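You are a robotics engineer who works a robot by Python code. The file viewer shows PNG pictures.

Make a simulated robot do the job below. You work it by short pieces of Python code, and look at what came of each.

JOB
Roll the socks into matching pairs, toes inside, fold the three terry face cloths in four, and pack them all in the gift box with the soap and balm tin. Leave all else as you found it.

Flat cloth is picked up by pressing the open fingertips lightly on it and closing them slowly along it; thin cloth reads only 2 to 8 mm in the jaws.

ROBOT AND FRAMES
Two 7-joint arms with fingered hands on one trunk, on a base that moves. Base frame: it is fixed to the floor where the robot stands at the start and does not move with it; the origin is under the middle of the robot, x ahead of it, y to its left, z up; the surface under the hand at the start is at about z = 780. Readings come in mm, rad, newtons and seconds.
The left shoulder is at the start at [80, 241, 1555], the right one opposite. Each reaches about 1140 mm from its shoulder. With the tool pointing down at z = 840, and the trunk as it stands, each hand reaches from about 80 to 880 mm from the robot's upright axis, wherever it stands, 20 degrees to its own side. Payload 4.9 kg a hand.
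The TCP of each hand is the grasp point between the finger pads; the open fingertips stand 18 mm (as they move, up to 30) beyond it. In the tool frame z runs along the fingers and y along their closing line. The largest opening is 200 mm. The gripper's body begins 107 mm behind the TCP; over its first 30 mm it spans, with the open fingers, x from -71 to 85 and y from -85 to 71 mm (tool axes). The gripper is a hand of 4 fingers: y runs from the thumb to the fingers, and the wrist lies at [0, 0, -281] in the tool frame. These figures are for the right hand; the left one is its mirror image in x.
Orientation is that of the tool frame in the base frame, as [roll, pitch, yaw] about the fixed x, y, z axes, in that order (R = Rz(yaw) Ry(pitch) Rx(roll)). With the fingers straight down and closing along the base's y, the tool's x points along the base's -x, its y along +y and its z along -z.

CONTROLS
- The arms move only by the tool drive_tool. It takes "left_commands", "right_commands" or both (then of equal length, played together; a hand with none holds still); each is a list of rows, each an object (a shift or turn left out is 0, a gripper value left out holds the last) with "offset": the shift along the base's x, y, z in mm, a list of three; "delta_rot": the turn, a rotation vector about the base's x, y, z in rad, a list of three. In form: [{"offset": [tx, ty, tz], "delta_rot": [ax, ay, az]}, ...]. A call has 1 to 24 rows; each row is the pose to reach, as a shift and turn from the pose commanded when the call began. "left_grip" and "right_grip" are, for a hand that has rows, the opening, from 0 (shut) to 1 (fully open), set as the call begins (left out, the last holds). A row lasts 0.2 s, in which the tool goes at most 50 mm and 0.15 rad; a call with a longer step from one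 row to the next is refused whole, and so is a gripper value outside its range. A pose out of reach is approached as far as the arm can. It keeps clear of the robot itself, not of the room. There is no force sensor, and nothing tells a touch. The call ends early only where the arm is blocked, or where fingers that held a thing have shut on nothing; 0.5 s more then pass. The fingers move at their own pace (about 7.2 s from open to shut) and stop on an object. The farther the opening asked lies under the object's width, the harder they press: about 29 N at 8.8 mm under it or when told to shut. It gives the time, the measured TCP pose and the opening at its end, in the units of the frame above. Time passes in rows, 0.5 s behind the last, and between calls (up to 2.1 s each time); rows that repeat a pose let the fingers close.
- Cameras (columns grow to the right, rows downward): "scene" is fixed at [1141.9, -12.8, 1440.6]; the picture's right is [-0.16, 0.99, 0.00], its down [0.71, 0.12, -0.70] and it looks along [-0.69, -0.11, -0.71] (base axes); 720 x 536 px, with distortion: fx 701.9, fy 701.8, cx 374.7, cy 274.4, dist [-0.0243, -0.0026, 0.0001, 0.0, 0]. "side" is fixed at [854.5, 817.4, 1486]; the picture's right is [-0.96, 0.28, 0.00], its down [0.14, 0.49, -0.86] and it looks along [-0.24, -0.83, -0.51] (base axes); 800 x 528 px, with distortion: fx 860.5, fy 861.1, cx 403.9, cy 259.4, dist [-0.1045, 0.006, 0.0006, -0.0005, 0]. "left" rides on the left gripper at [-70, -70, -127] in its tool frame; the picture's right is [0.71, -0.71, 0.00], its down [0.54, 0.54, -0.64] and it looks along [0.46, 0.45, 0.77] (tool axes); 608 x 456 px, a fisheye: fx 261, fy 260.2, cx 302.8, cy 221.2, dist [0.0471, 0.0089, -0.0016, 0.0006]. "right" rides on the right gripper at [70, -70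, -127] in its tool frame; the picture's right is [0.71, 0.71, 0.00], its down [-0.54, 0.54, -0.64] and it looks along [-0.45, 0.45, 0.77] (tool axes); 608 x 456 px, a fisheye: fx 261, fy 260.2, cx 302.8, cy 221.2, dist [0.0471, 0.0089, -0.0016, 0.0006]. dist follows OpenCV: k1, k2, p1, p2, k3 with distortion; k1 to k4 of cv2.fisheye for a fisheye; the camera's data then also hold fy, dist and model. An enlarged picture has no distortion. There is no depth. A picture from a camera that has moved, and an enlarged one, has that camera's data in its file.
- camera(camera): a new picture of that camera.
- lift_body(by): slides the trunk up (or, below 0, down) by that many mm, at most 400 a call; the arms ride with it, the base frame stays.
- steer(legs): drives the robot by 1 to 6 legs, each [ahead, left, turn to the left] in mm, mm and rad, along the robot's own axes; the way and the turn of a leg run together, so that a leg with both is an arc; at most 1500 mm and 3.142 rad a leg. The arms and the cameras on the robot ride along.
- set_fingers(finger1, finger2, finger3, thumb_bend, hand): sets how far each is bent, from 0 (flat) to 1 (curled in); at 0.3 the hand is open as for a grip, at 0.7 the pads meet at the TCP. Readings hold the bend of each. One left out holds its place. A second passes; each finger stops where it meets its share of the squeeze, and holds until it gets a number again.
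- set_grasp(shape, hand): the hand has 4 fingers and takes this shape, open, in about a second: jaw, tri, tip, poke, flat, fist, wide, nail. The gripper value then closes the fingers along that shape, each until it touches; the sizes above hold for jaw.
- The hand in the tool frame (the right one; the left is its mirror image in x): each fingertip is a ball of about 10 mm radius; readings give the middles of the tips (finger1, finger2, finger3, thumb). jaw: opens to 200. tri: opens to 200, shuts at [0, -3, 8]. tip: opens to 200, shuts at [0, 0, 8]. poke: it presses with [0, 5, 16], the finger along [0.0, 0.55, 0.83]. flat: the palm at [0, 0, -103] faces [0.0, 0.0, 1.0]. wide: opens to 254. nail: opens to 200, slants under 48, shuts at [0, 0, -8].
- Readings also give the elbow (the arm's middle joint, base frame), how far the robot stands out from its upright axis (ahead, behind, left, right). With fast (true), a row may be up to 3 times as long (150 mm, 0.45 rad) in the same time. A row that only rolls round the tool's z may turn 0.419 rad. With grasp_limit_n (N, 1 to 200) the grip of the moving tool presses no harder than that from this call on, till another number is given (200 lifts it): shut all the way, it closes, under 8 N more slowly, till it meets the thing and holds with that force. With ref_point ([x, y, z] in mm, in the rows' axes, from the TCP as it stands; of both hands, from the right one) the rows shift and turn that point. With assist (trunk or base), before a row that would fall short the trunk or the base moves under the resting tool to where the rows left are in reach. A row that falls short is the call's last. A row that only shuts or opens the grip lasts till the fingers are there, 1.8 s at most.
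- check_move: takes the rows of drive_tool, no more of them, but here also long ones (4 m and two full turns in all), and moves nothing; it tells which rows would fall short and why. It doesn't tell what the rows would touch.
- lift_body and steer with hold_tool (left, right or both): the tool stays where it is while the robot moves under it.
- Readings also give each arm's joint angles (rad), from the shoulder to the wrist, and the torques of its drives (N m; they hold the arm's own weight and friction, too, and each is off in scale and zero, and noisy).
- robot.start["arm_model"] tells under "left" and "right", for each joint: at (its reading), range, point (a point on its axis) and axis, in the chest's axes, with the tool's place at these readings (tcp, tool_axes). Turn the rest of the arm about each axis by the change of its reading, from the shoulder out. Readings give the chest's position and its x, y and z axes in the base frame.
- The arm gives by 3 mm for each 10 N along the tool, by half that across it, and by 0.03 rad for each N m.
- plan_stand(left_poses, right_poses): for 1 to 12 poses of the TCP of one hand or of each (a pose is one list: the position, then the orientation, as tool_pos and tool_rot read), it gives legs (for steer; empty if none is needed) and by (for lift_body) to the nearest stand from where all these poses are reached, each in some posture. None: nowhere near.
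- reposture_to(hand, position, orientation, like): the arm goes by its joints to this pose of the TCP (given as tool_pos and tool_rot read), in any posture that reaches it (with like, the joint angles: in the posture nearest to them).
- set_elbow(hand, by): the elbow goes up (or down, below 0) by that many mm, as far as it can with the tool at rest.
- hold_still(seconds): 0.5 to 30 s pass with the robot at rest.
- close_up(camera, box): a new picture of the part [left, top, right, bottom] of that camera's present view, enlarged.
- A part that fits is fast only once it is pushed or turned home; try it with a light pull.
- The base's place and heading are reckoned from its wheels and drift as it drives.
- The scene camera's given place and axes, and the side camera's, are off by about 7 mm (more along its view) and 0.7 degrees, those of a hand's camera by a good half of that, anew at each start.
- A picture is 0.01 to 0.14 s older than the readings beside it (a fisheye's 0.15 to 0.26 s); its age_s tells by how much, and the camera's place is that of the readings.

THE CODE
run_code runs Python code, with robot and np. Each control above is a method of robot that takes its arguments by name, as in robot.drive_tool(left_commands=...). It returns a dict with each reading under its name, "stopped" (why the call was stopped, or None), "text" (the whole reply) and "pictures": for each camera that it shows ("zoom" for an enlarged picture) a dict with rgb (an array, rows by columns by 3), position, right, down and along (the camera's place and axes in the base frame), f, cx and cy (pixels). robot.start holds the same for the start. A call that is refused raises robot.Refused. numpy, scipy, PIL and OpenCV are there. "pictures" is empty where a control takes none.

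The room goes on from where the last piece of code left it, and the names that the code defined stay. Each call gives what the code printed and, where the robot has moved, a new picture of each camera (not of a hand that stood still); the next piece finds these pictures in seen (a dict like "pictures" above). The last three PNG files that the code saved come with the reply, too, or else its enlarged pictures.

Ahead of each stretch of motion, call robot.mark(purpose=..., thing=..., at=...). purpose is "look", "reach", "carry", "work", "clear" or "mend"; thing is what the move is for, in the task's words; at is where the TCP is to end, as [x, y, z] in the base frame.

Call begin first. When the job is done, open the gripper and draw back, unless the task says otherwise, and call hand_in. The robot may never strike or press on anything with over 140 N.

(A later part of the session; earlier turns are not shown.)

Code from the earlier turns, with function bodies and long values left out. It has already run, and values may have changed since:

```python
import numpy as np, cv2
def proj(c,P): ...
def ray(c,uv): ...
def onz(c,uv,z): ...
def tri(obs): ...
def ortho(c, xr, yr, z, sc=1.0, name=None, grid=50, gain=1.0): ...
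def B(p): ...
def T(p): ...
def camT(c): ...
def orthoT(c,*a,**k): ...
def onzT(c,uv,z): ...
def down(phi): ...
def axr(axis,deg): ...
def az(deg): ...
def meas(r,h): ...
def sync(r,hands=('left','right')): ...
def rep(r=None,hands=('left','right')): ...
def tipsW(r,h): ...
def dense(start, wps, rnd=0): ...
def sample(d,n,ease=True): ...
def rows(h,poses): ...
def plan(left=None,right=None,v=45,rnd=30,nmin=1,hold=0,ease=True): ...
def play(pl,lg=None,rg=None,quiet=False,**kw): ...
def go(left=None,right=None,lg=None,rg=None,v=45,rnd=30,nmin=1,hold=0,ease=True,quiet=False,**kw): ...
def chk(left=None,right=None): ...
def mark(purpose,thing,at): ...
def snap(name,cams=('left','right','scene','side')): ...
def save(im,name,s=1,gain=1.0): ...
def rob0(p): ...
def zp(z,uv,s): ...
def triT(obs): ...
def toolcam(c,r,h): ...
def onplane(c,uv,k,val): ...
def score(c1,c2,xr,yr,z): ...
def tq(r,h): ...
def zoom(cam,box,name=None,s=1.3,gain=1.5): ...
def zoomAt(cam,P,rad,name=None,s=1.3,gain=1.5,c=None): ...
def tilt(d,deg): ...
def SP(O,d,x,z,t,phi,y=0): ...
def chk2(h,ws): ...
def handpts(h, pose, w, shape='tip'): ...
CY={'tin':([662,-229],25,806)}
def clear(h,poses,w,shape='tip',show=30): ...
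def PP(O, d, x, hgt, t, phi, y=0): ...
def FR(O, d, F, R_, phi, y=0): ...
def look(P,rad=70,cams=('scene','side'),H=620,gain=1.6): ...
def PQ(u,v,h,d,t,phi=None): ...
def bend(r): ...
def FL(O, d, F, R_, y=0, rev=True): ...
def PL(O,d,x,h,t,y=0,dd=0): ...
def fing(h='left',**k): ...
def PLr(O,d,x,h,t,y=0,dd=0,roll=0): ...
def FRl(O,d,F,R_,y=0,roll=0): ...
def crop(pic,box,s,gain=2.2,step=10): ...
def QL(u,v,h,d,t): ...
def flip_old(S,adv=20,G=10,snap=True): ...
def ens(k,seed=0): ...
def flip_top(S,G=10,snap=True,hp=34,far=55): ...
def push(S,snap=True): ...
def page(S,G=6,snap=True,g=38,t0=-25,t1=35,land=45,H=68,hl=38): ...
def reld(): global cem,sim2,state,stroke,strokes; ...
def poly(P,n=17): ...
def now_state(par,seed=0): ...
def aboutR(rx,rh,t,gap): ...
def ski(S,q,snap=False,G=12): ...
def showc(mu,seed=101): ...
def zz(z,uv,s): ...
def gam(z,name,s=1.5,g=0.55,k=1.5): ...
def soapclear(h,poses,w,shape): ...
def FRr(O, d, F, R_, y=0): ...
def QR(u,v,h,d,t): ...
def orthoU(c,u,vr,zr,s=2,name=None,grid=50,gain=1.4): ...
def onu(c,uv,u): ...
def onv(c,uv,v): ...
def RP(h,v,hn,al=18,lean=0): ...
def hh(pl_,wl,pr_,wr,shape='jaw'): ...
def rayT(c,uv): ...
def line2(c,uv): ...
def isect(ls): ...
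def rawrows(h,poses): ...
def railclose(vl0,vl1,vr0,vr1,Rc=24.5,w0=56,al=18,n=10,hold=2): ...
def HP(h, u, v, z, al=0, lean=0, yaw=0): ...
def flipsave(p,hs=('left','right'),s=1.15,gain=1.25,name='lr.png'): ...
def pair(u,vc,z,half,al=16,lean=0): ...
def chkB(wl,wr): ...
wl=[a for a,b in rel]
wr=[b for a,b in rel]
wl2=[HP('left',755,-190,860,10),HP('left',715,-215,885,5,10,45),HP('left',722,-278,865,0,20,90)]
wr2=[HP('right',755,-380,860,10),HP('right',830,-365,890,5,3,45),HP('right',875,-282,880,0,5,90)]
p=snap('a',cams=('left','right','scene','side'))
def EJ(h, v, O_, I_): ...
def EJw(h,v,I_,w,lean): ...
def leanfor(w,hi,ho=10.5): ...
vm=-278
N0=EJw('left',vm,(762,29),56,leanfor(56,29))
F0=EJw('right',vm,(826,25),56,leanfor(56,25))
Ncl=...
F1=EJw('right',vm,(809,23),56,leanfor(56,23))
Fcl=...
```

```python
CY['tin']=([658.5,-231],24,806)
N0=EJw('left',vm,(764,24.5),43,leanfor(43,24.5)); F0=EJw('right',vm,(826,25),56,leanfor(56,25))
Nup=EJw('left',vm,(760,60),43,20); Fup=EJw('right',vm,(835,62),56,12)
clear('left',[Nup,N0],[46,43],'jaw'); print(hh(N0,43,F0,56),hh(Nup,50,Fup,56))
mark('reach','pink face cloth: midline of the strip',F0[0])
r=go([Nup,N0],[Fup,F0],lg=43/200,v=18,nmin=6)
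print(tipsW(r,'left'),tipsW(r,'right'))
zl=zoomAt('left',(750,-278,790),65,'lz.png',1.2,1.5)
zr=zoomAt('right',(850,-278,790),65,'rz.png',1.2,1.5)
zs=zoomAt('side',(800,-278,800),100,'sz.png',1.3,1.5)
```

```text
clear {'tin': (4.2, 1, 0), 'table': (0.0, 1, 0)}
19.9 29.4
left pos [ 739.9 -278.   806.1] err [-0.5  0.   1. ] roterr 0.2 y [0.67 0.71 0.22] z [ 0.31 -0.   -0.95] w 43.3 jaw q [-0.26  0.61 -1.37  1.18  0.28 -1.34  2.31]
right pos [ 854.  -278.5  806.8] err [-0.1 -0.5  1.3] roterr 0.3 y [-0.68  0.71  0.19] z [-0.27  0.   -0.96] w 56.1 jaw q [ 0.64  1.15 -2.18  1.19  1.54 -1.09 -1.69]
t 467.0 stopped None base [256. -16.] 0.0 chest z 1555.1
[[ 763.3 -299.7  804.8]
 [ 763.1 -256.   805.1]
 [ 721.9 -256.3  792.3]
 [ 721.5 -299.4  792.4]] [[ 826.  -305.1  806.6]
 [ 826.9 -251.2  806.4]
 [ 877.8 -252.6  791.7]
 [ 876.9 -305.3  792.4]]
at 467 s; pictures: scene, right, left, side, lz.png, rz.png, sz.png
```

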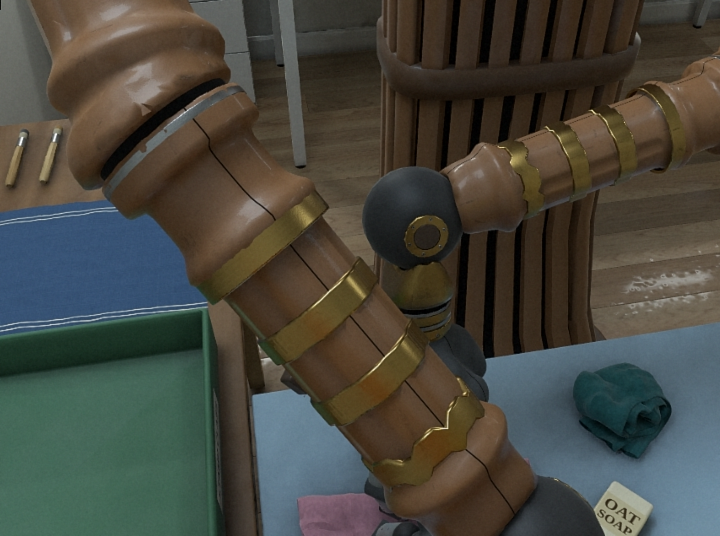

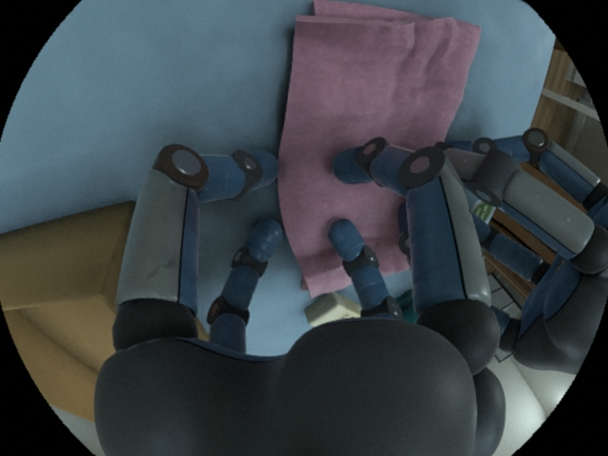

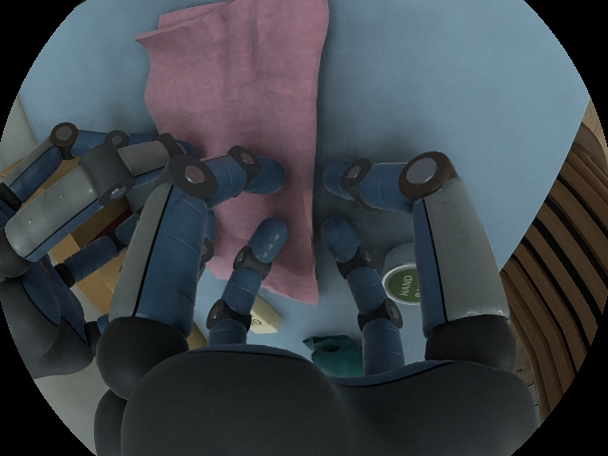

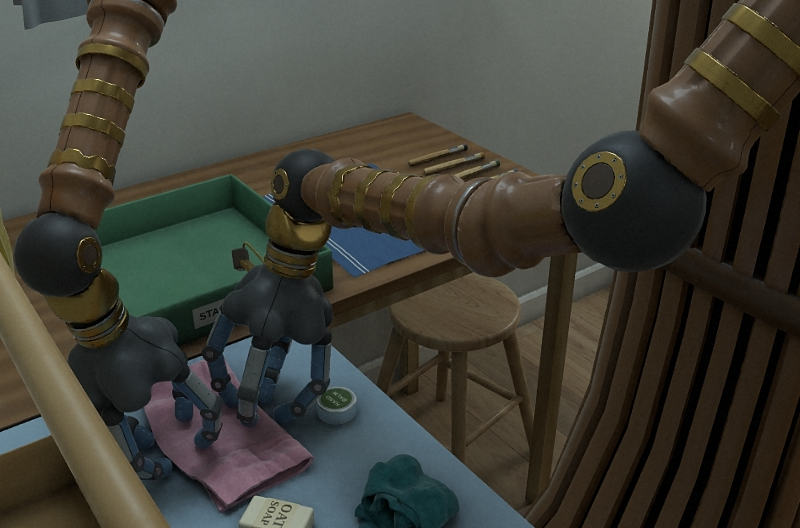

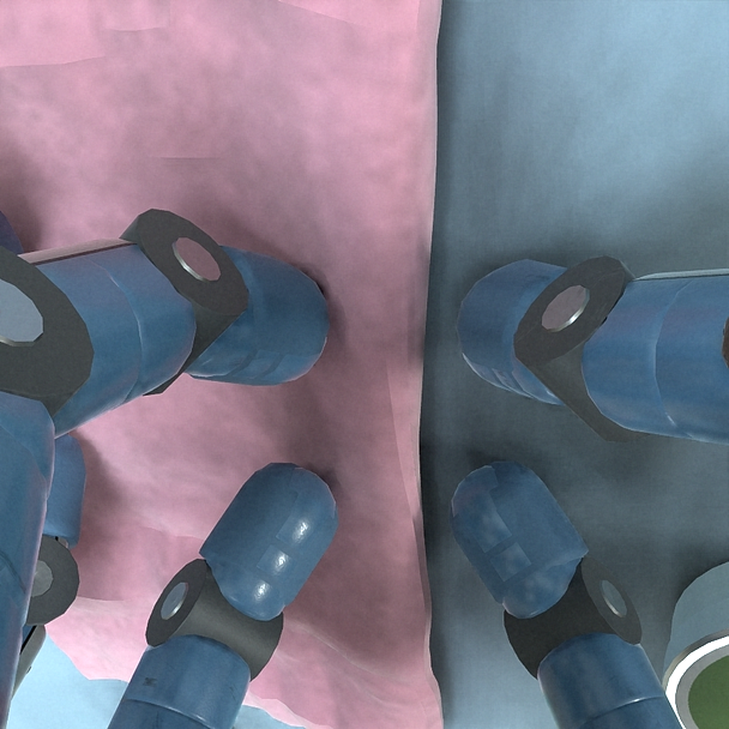

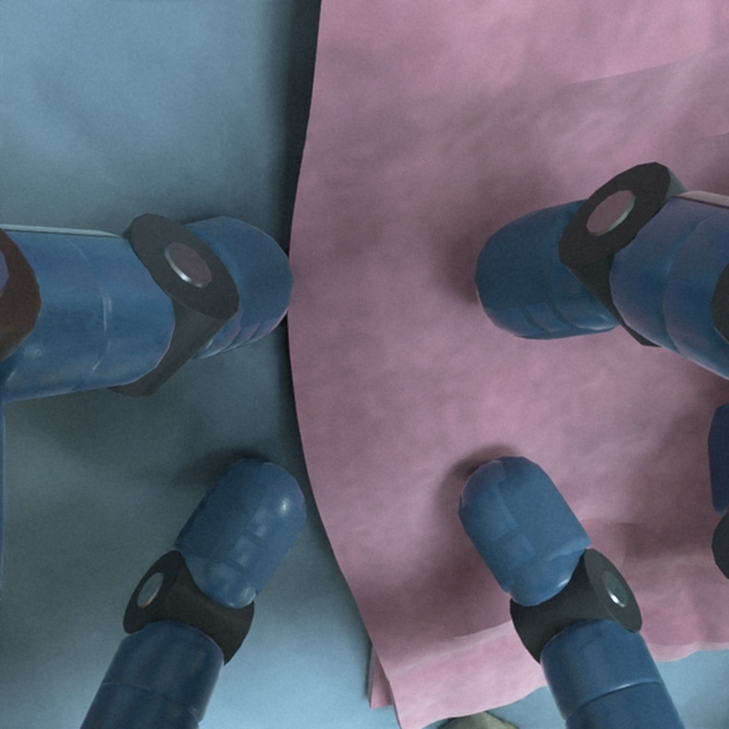

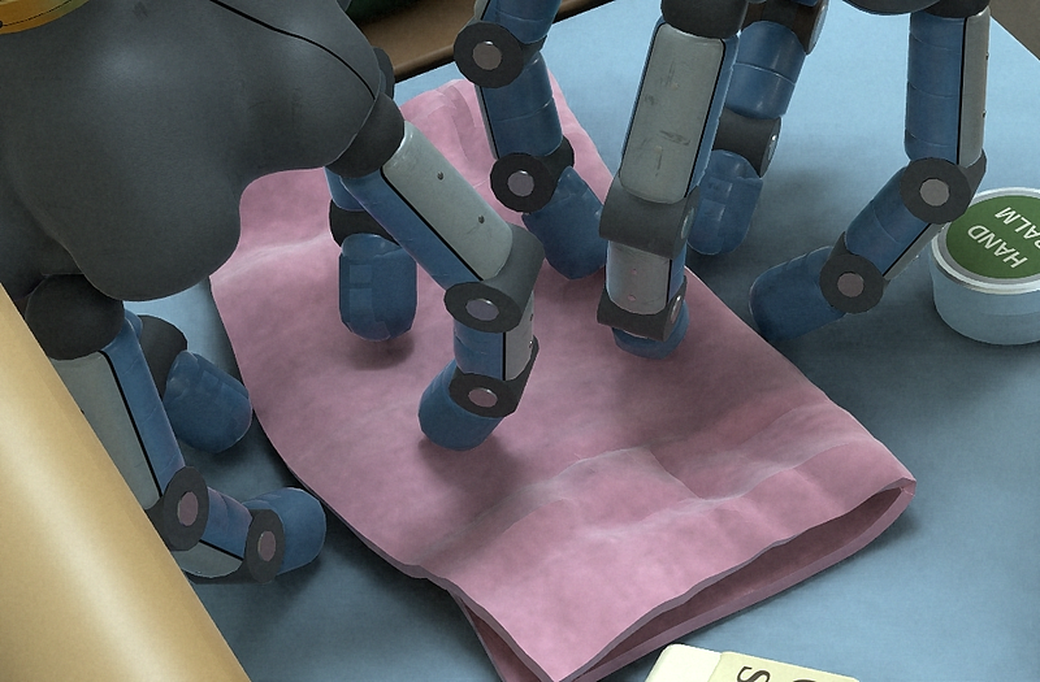

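```python
nr=[(37,22,10.3),(32,21.5,10.3),(26,21.5,10.3),(21,22.5,10.3),(17,24,10.6),(17,25,11),(17,25,11)]
L=[EJw('left',vm,(764,hi),w,leanfor(w,hi,ho)) for w,hi,ho in nr]
fr=[(824,25),(821,25),(818,25),(815,25),(812,24),(810,22),(810,19.5)]
R_=[EJw('right',vm,(u,hi),56,leanfor(56,hi,10.2)) for u,hi in fr]
print([hh(a,n[0],b,56) for a,b,n in zip(L,R_,nr)]); clear('left',L,[n[0] for n in nr],'jaw')
mark('work','pink face cloth: pinch the crease at the midline',L[-1][0])
r=play({'left':L,'right':R_},lg=0,grasp_limit_n=10)
print(tipsW(r,'left'),tipsW(r,'right'))
zl=zoomAt('left',(755,-278,790),65,'lz.png',1.2,1.5)
zr=zoomAt('right',(835,-278,790),65,'rz.png',1.2,1.5)
zs=zoomAt('side',(800,-278,800),100,'sz.png',1.3,1.5)
```

```text
[15.9, 13.2, 12.2, 14.1, 16.4, 13.4, 10.5]
clear {'tin': (3.2, 5, 0), 'table': (-0.2, 3, 0)}
left pos [ 748.3 -277.6  806.1] err [-0.4  0.4  1.3] roterr 0.3 y [0.59 0.71 0.38] z [ 0.53  0.   -0.85] w 0.6 jaw q [-0.29  0.58 -1.44  1.18  0.01 -1.34  2.48]
right pos [ 838.2 -278.1  804.6] err [ 0.4 -0.1  1.9] roterr 0.2 y [-0.7   0.71  0.12] z [-0.17 -0.   -0.99] w 55.9 jaw q [ 0.71  1.17 -2.24  1.35  1.39 -0.99 -1.54]
t 468.9 stopped None base [256. -16.] 0.0 chest z 1555.0
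[[ 764.9 -288.1  804.8]
 [ 763.7 -268.2  803.3]
 [ 745.4 -269.6  792.4]
 [ 745.1 -287.2  794. ]] [[ 810.6 -304.8  801.5]
 [ 811.1 -250.9  801.4]
 [ 863.3 -251.9  792.1]
 [ 863.2 -305.2  792. ]]
at 469 s; pictures: scene, right, left, side, lz.png, rz.png, sz.png
```

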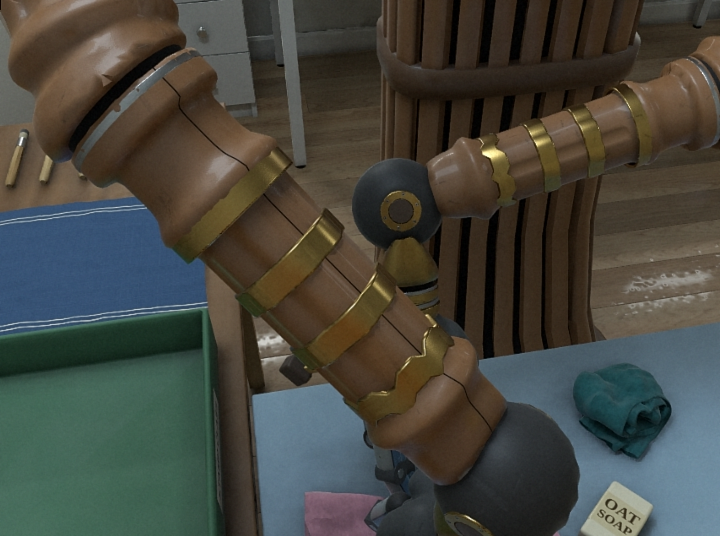

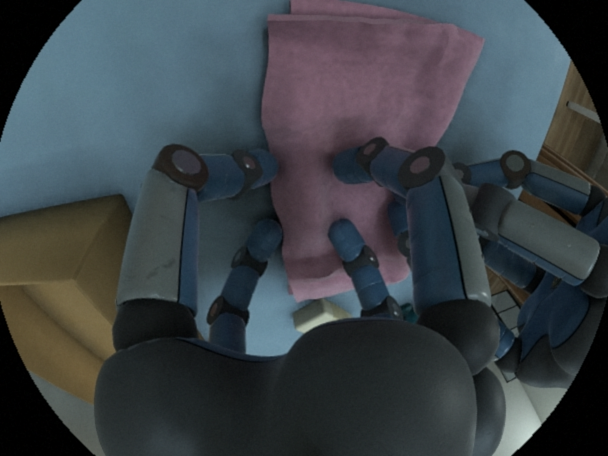

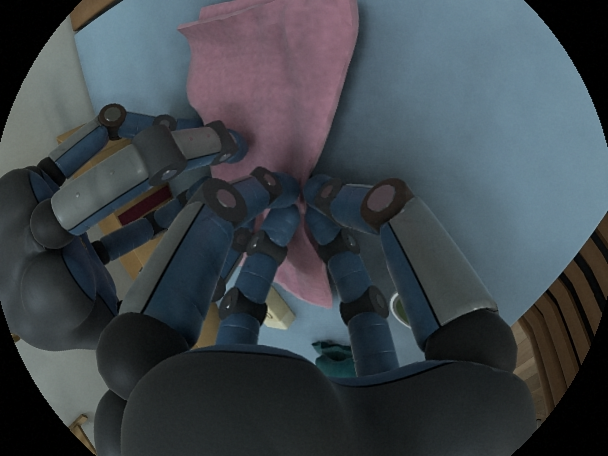

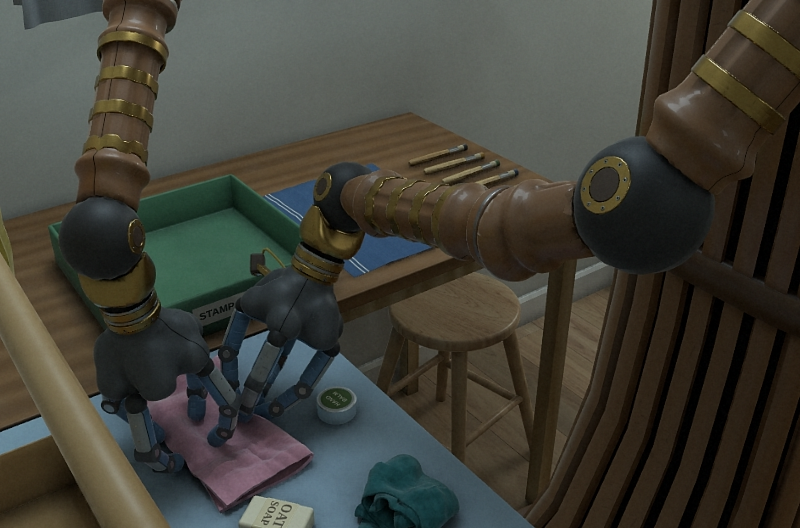

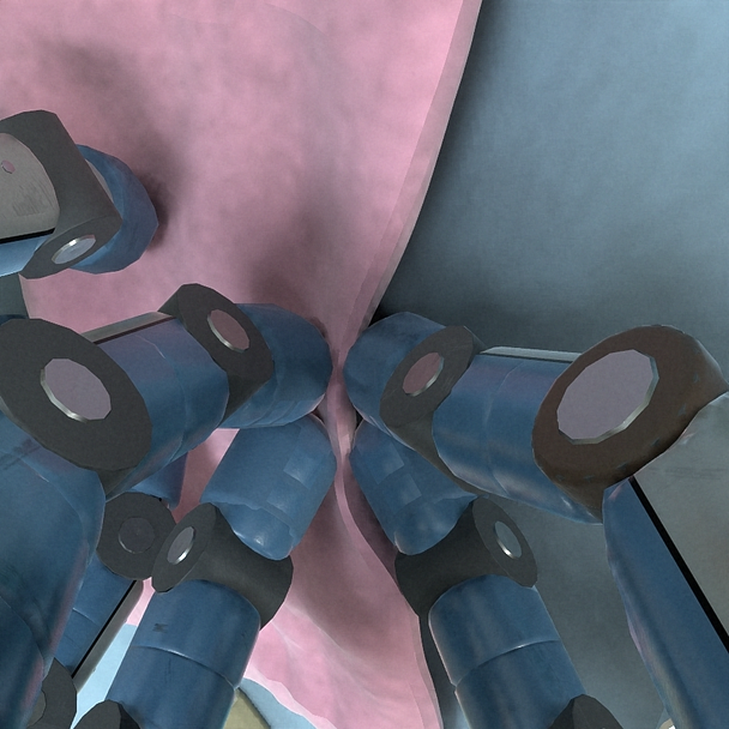

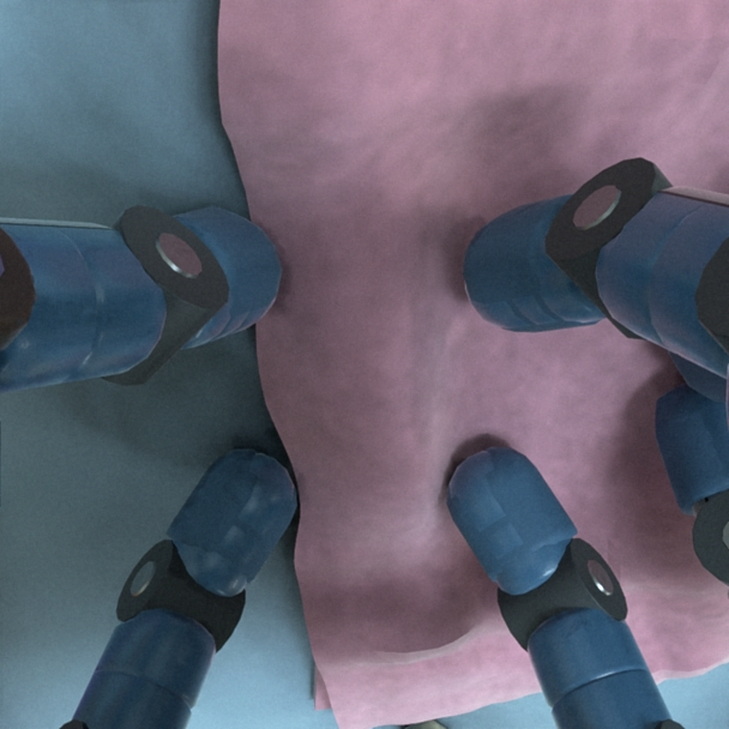

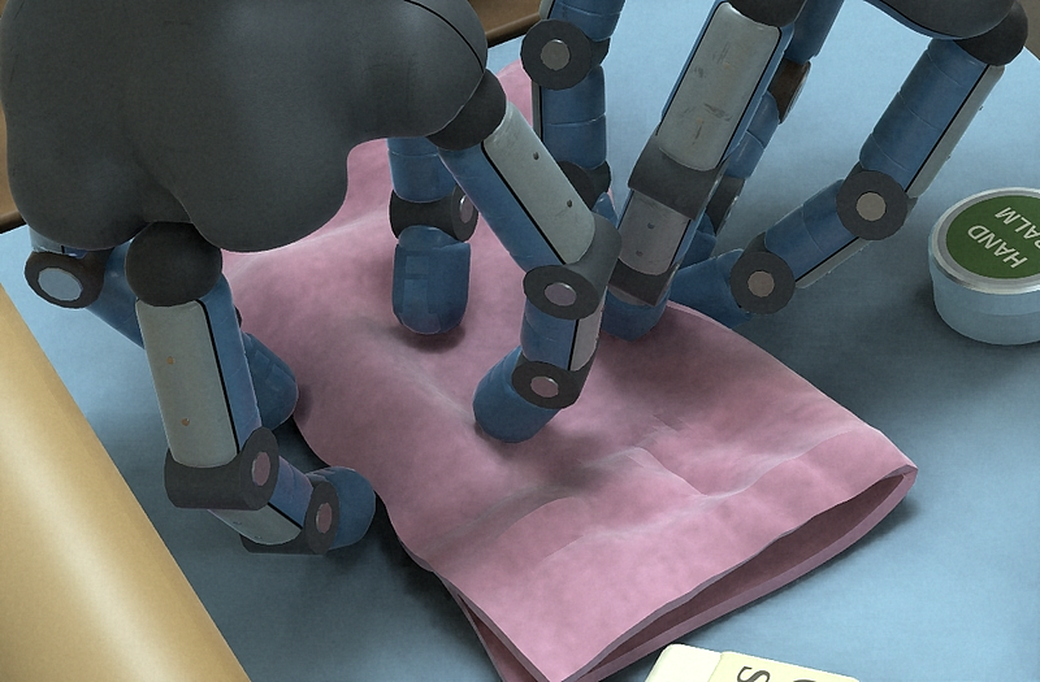

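```python
fr=[(52,17.5),(47,17),(41,17),(36,17),(30,17),(25,17),(19,17.3),(14,17.6),(10,18),(10,18),(10,18),(10,18)]
R_=[EJw('right',vm,(810,hi),w,leanfor(w,hi,10.2)) for w,hi in fr]
print([hh(L[-1],8,b,n[0]) for b,n in zip(R_,fr)])
mark('work','pink face cloth: pinch the free edges at the midline',R_[-1][0])
r=play({'right':R_},rg=0,grasp_limit_n=10)
print(tipsW(r,'right'))
zl=zoomAt('left',(790,-278,790),75,'lz.png',1.2,1.5)
zr=zoomAt('right',(820,-278,790),65,'rz.png',1.2,1.5)
zs=zoomAt('side',(810,-278,800),90,'sz.png',1.3,1.5)
```

```text
[10.0, 9.0, 8.7, 8.5, 8.6, 9.1, 10.9, 13.5, 16.5, 16.5, 16.5, 16.5]
right pos [ 824.1 -279.   804.3] err [ 1.3 -1.   2.8] roterr 0.4 y [-0.66  0.71  0.26] z [-0.37  0.01 -0.93] w 10.5 jaw q [ 0.66  1.1  -2.13  1.17  1.54 -1.2  -1.74]
t 471.6 stopped None base [256. -16.] 0.0 chest z 1555.1
[[ 809.9 -290.8  800.2]
 [ 809.5 -268.6  799.3]
 [ 832.  -267.   792.6]
 [ 831.3 -290.7  792.9]]
at 472 s; pictures: scene, right, side, lz.png, rz.png, sz.png
```

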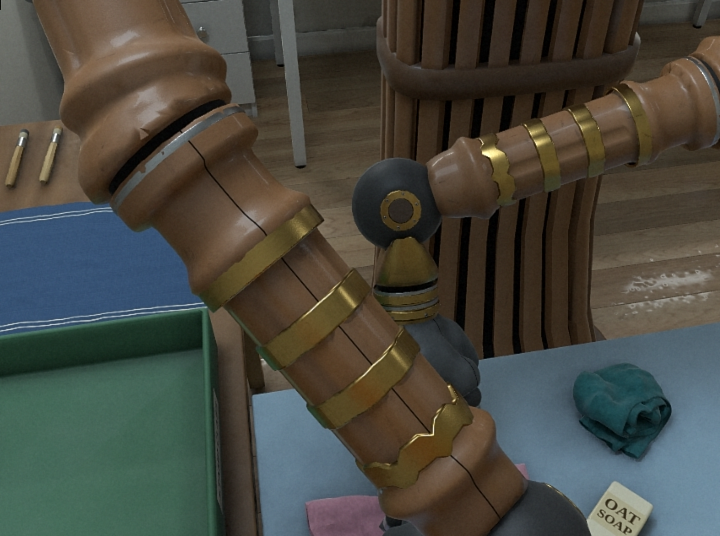

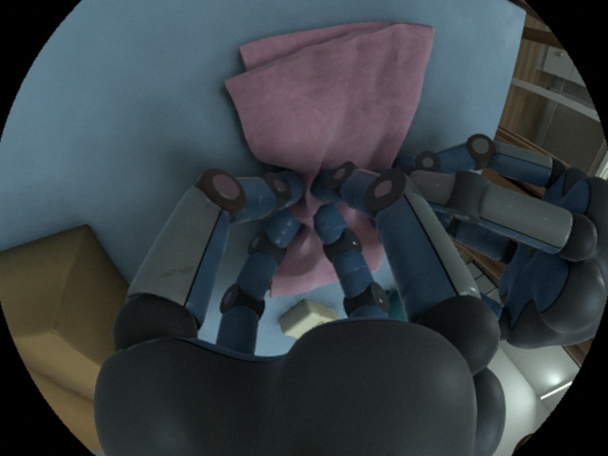

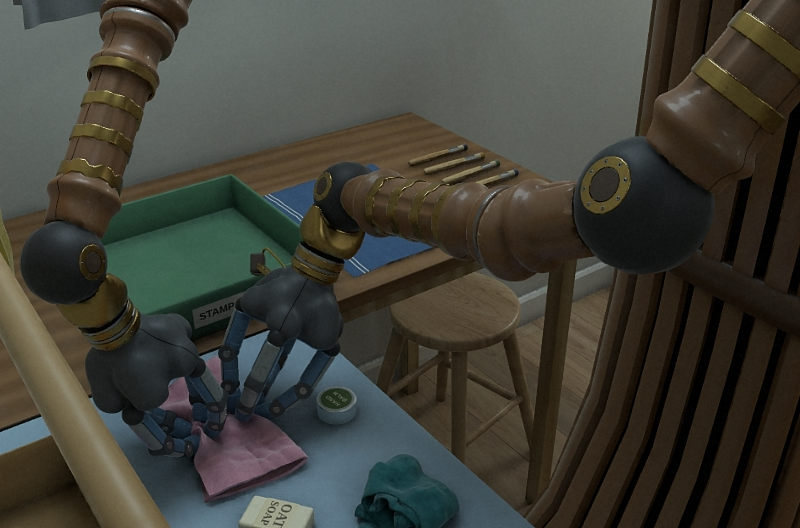

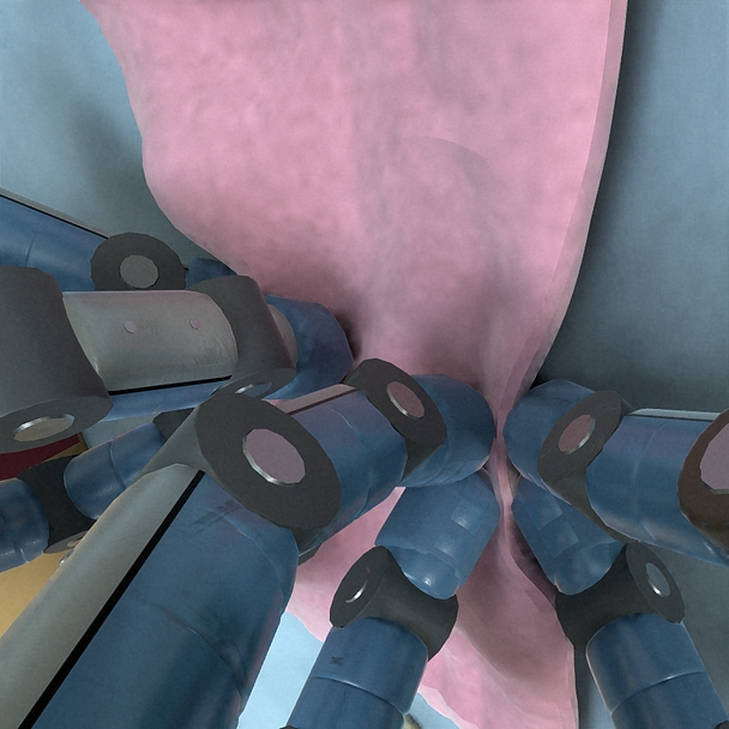

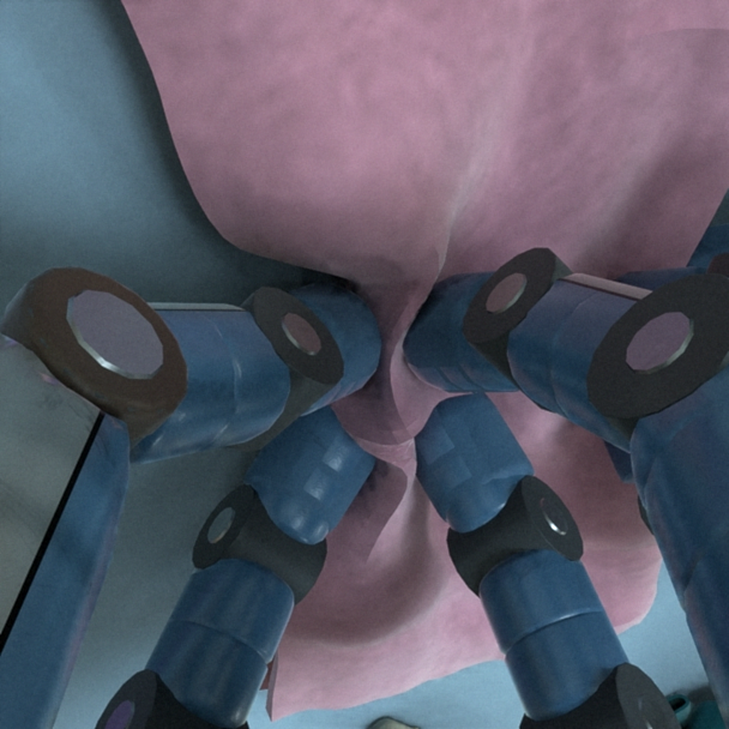

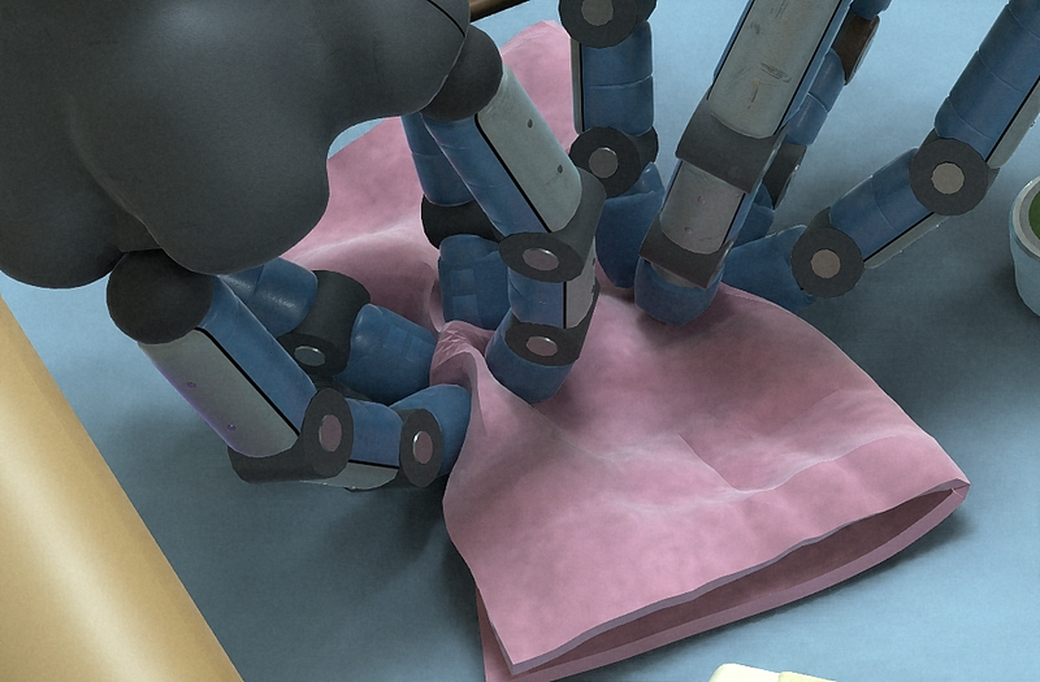

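```python
def duo(u,v,z,yaw,half=33.2,ln=(31,25),al=0):
    # two pinches close together; yaw 90: right hand far, left near; yaw 0: side by side
    e=az(yaw+90)[:2]
    return HP('left',u+half*e[0],v+half*e[1],z,al,ln[0],yaw),HP('right',u-half*e[0],v-half*e[1],z,al,ln[1],yaw)
pp=[duo(787.7,-278,815,90),duo(787.7,-278,850,90,ln=(30,26))]
wl=[a for a,b in pp]; wr=[b for a,b in pp]
print([hh(a,8,b,10) for a,b in pp]); chkB(wl,wr)
mark('work','pink face cloth: lift the midline to fold it in four',wr[-1][0])
r=go(wl,wr,v=15,nmin=5)
p=snap('a',cams=('left','right'))
zr=zoomAt('right',(810,-278,815),110,'rz.png',1.2,1.5)
zs=zoomAt('side',(810,-278,810),110,'sz.png',1.3,1.5)
```

```text
[17.5, 17.5]
['every row is in reach']
left pos [ 750.5 -278.3  857.5] err [-0.  -0.3  0.6] roterr 0.4 y [0.61 0.71 0.36] z [ 0.5   0.01 -0.86] w 0.8 jaw q [-0.22  0.6  -1.44  1.33  0.06 -1.46  2.41]
right pos [ 823.4 -278.4  856.9] err [-1.  -0.4 -0.3] roterr 0.3 y [-0.63  0.71  0.31] z [-0.44  0.01 -0.9 ] w 11.1 jaw q [ 0.66  1.16 -2.1   1.23  1.62 -1.31 -1.73]
t 473.6 stopped None base [257. -16.] 0.0 chest z 1555.1
at 474 s; pictures: scene, right, left, side, rz.png, sz.png
```

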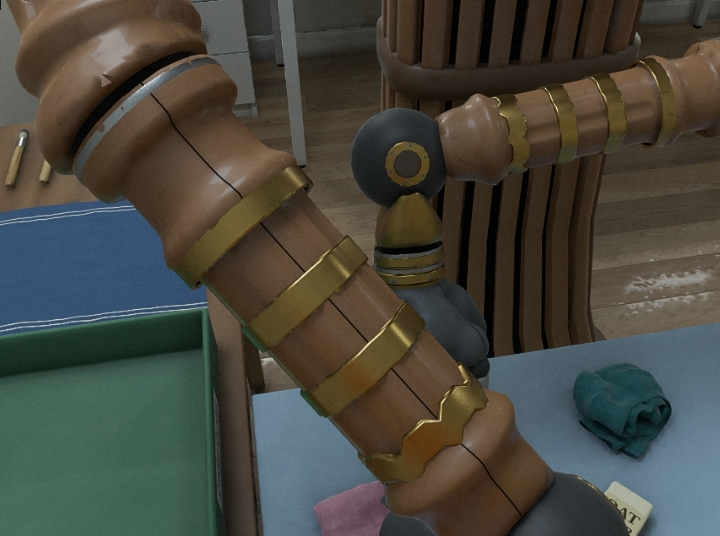

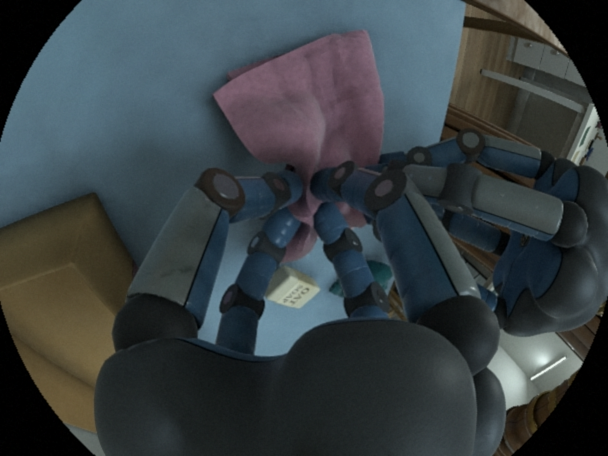

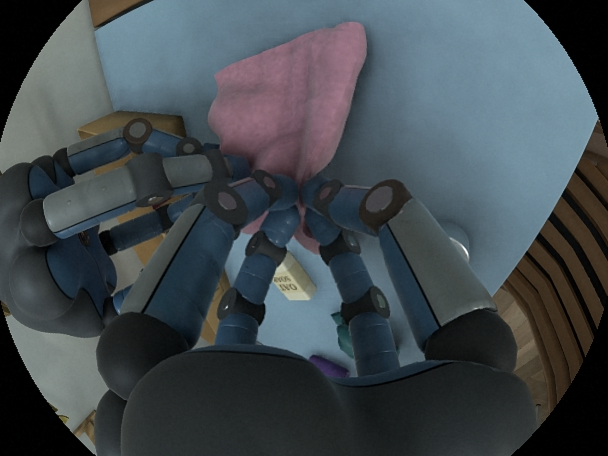

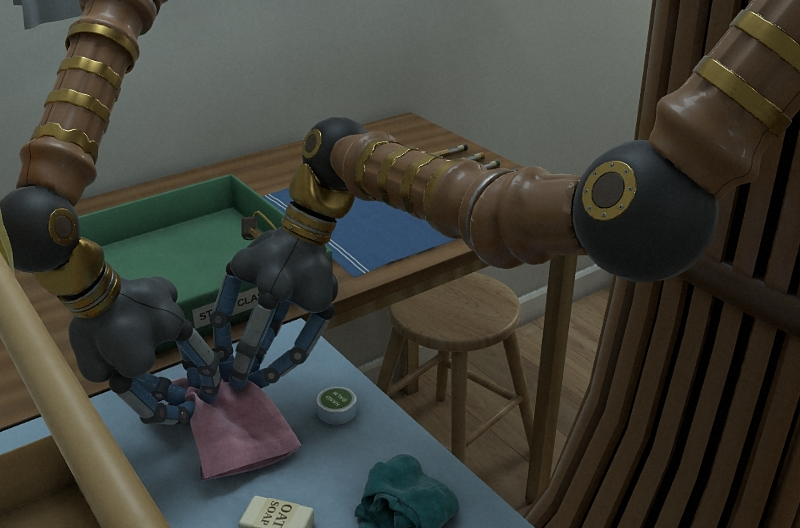

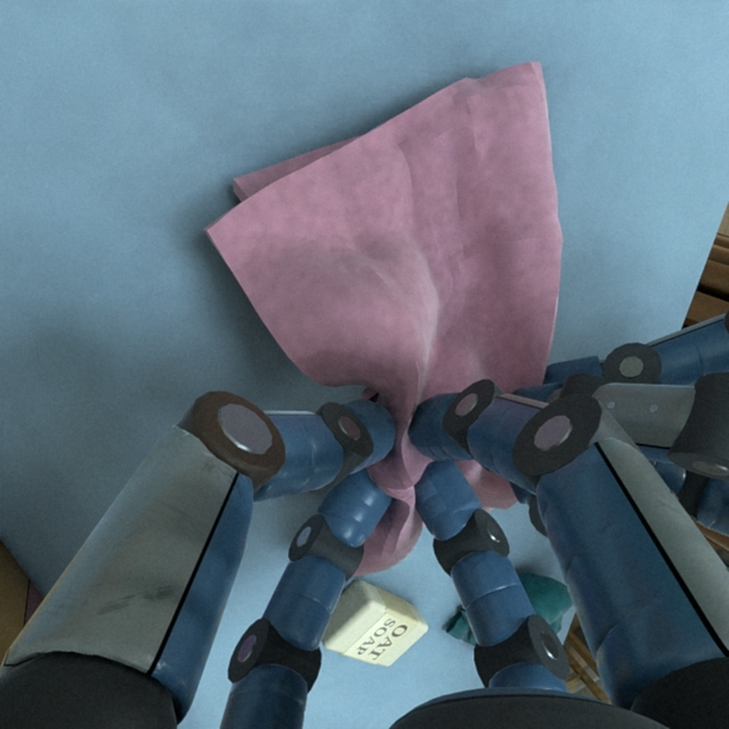

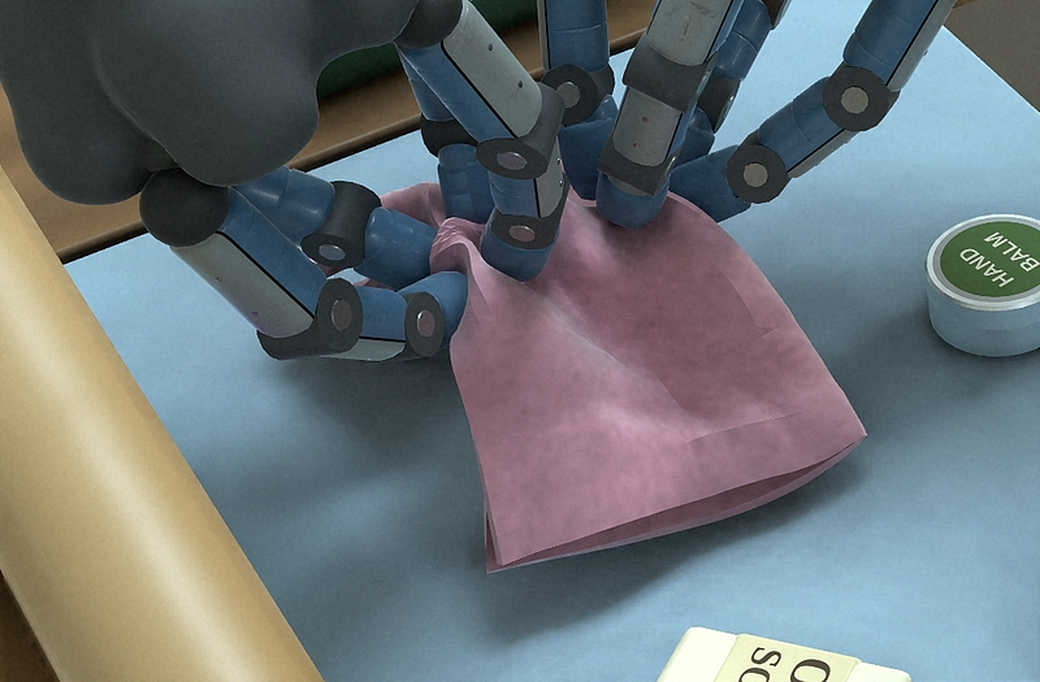

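```python
LN=(29,27)
pp=[duo(787.7,-275,930,88,ln=LN),duo(800,-180,975,60,ln=LN),duo(850,-30,975,20,ln=LN,al=8),duo(870,55,945,0,ln=LN,al=15)]
wl=[a for a,b in pp]; wr=[b for a,b in pp]
print([hh(a,8,b,10) for a,b in pp]); chkB(wl,wr)
def duopath(keys,v=35,ease=True,nmin=1):
    # keys: rows of (u,v,z,yaw,half,lnL,lnR,al); smooth common interpolation so the pinches keep their spacing
    from scipy.interpolate import PchipInterpolator
    K=np.array(keys,float); d=np.linalg.norm(np.diff(K[:,:3],axis=0),axis=1)+3.2*np.abs(np.diff(K[:,3]))*0.3+np.abs(np.diff(K[:,7]))*0.8+1e-3
    s=np.r_[0,np.cumsum(d)]; f=PchipInterpolator(s,K); n=max(nmin,int(np.ceil(s[-1]/v)))
    t=np.arange(1,n+1)/n
    if ease: t=0.55*t+0.45*(3*t**2-2*t**3)
    Q=f(t*s[-1]); P_=[duo(q[0],q[1],q[2],q[3],q[4],(q[5],q[6]),q[7]) for q in Q]
    return {'left':[a for a,b in P_],'right':[b for a,b in P_]}
K0=(787.7,-278,850,90,33.2,30,26,0)
keys=[K0,(787.7,-275,930,88,33.2,29,27,0),(800,-180,975,60,33.2,28,28,0),(850,-30,975,20,33.2,28,28,8),(870,55,945,0,33.2,28,28,15)]
pl=duopath(keys,v=32); print(len(pl['left']))
chkB(pl['left'],pl['right'])
```

```text
[17.5, 17.5, 17.5, 17.5]
['every row is in reach']
17
['every row is in reach']
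at 474 s; pictures: scene, side
```

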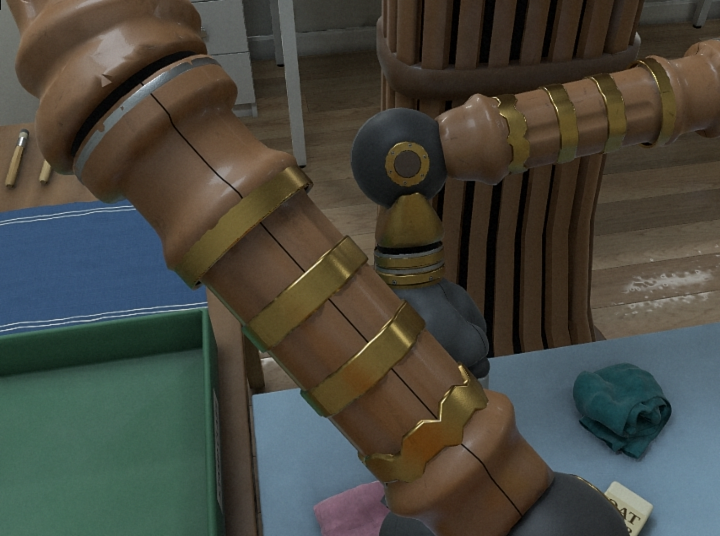

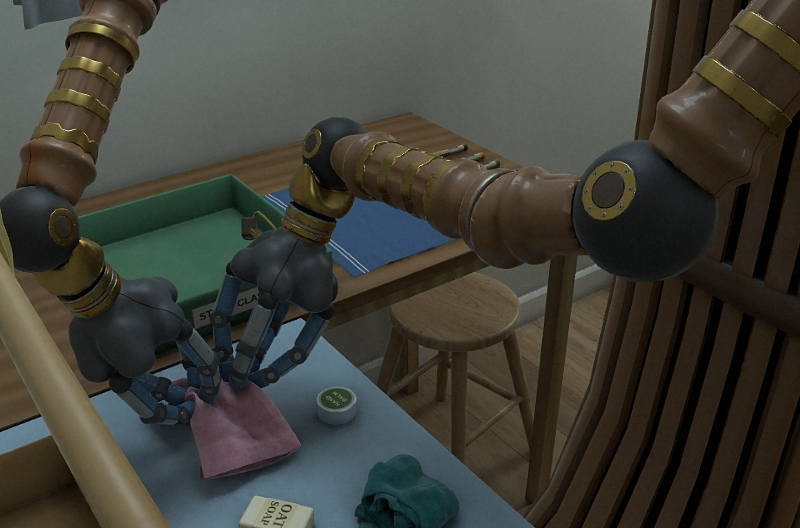

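```python
K1=(770,-265,940,84,33.2,31,25,0)
pl=duopath([K0,(780,-276,900,89,33.2,31,25,0),K1],v=22,nmin=5)
r=play(pl)
p=snap('a',cams=('left','right'))
zr=zoomAt('right',(780,-265,880),130,'rz.png',1.2,1.5)
zl=zoomAt('left',(770,-265,880),130,'lz.png',1.2,1.5)
zs=zoomAt('side',(775,-265,880),130,'sz.png',1.3,1.5)
```

```text
left pos [ 732.5 -260.6  947.6] err [-0.4  0.5  0.7] roterr 0.3 y [0.68 0.64 0.37] z [ 0.51 -0.05 -0.86] w 0.6 jaw q [-0.05  0.61 -1.54  1.65  0.07 -1.63  2.29]
right pos [ 805.5 -268.7  947.7] err [-0.9  0.2  0.4] roterr 0.2 y [-0.56  0.77  0.3 ] z [-0.42  0.05 -0.91] w 11.1 jaw q [ 0.78  1.29 -2.07  1.52  1.65 -1.34 -1.5 ]
t 475.1 stopped None base [257. -16.] 0.0 chest z 1555.4
at 476 s; pictures: scene, right, left, side, rz.png, lz.png, sz.png
```

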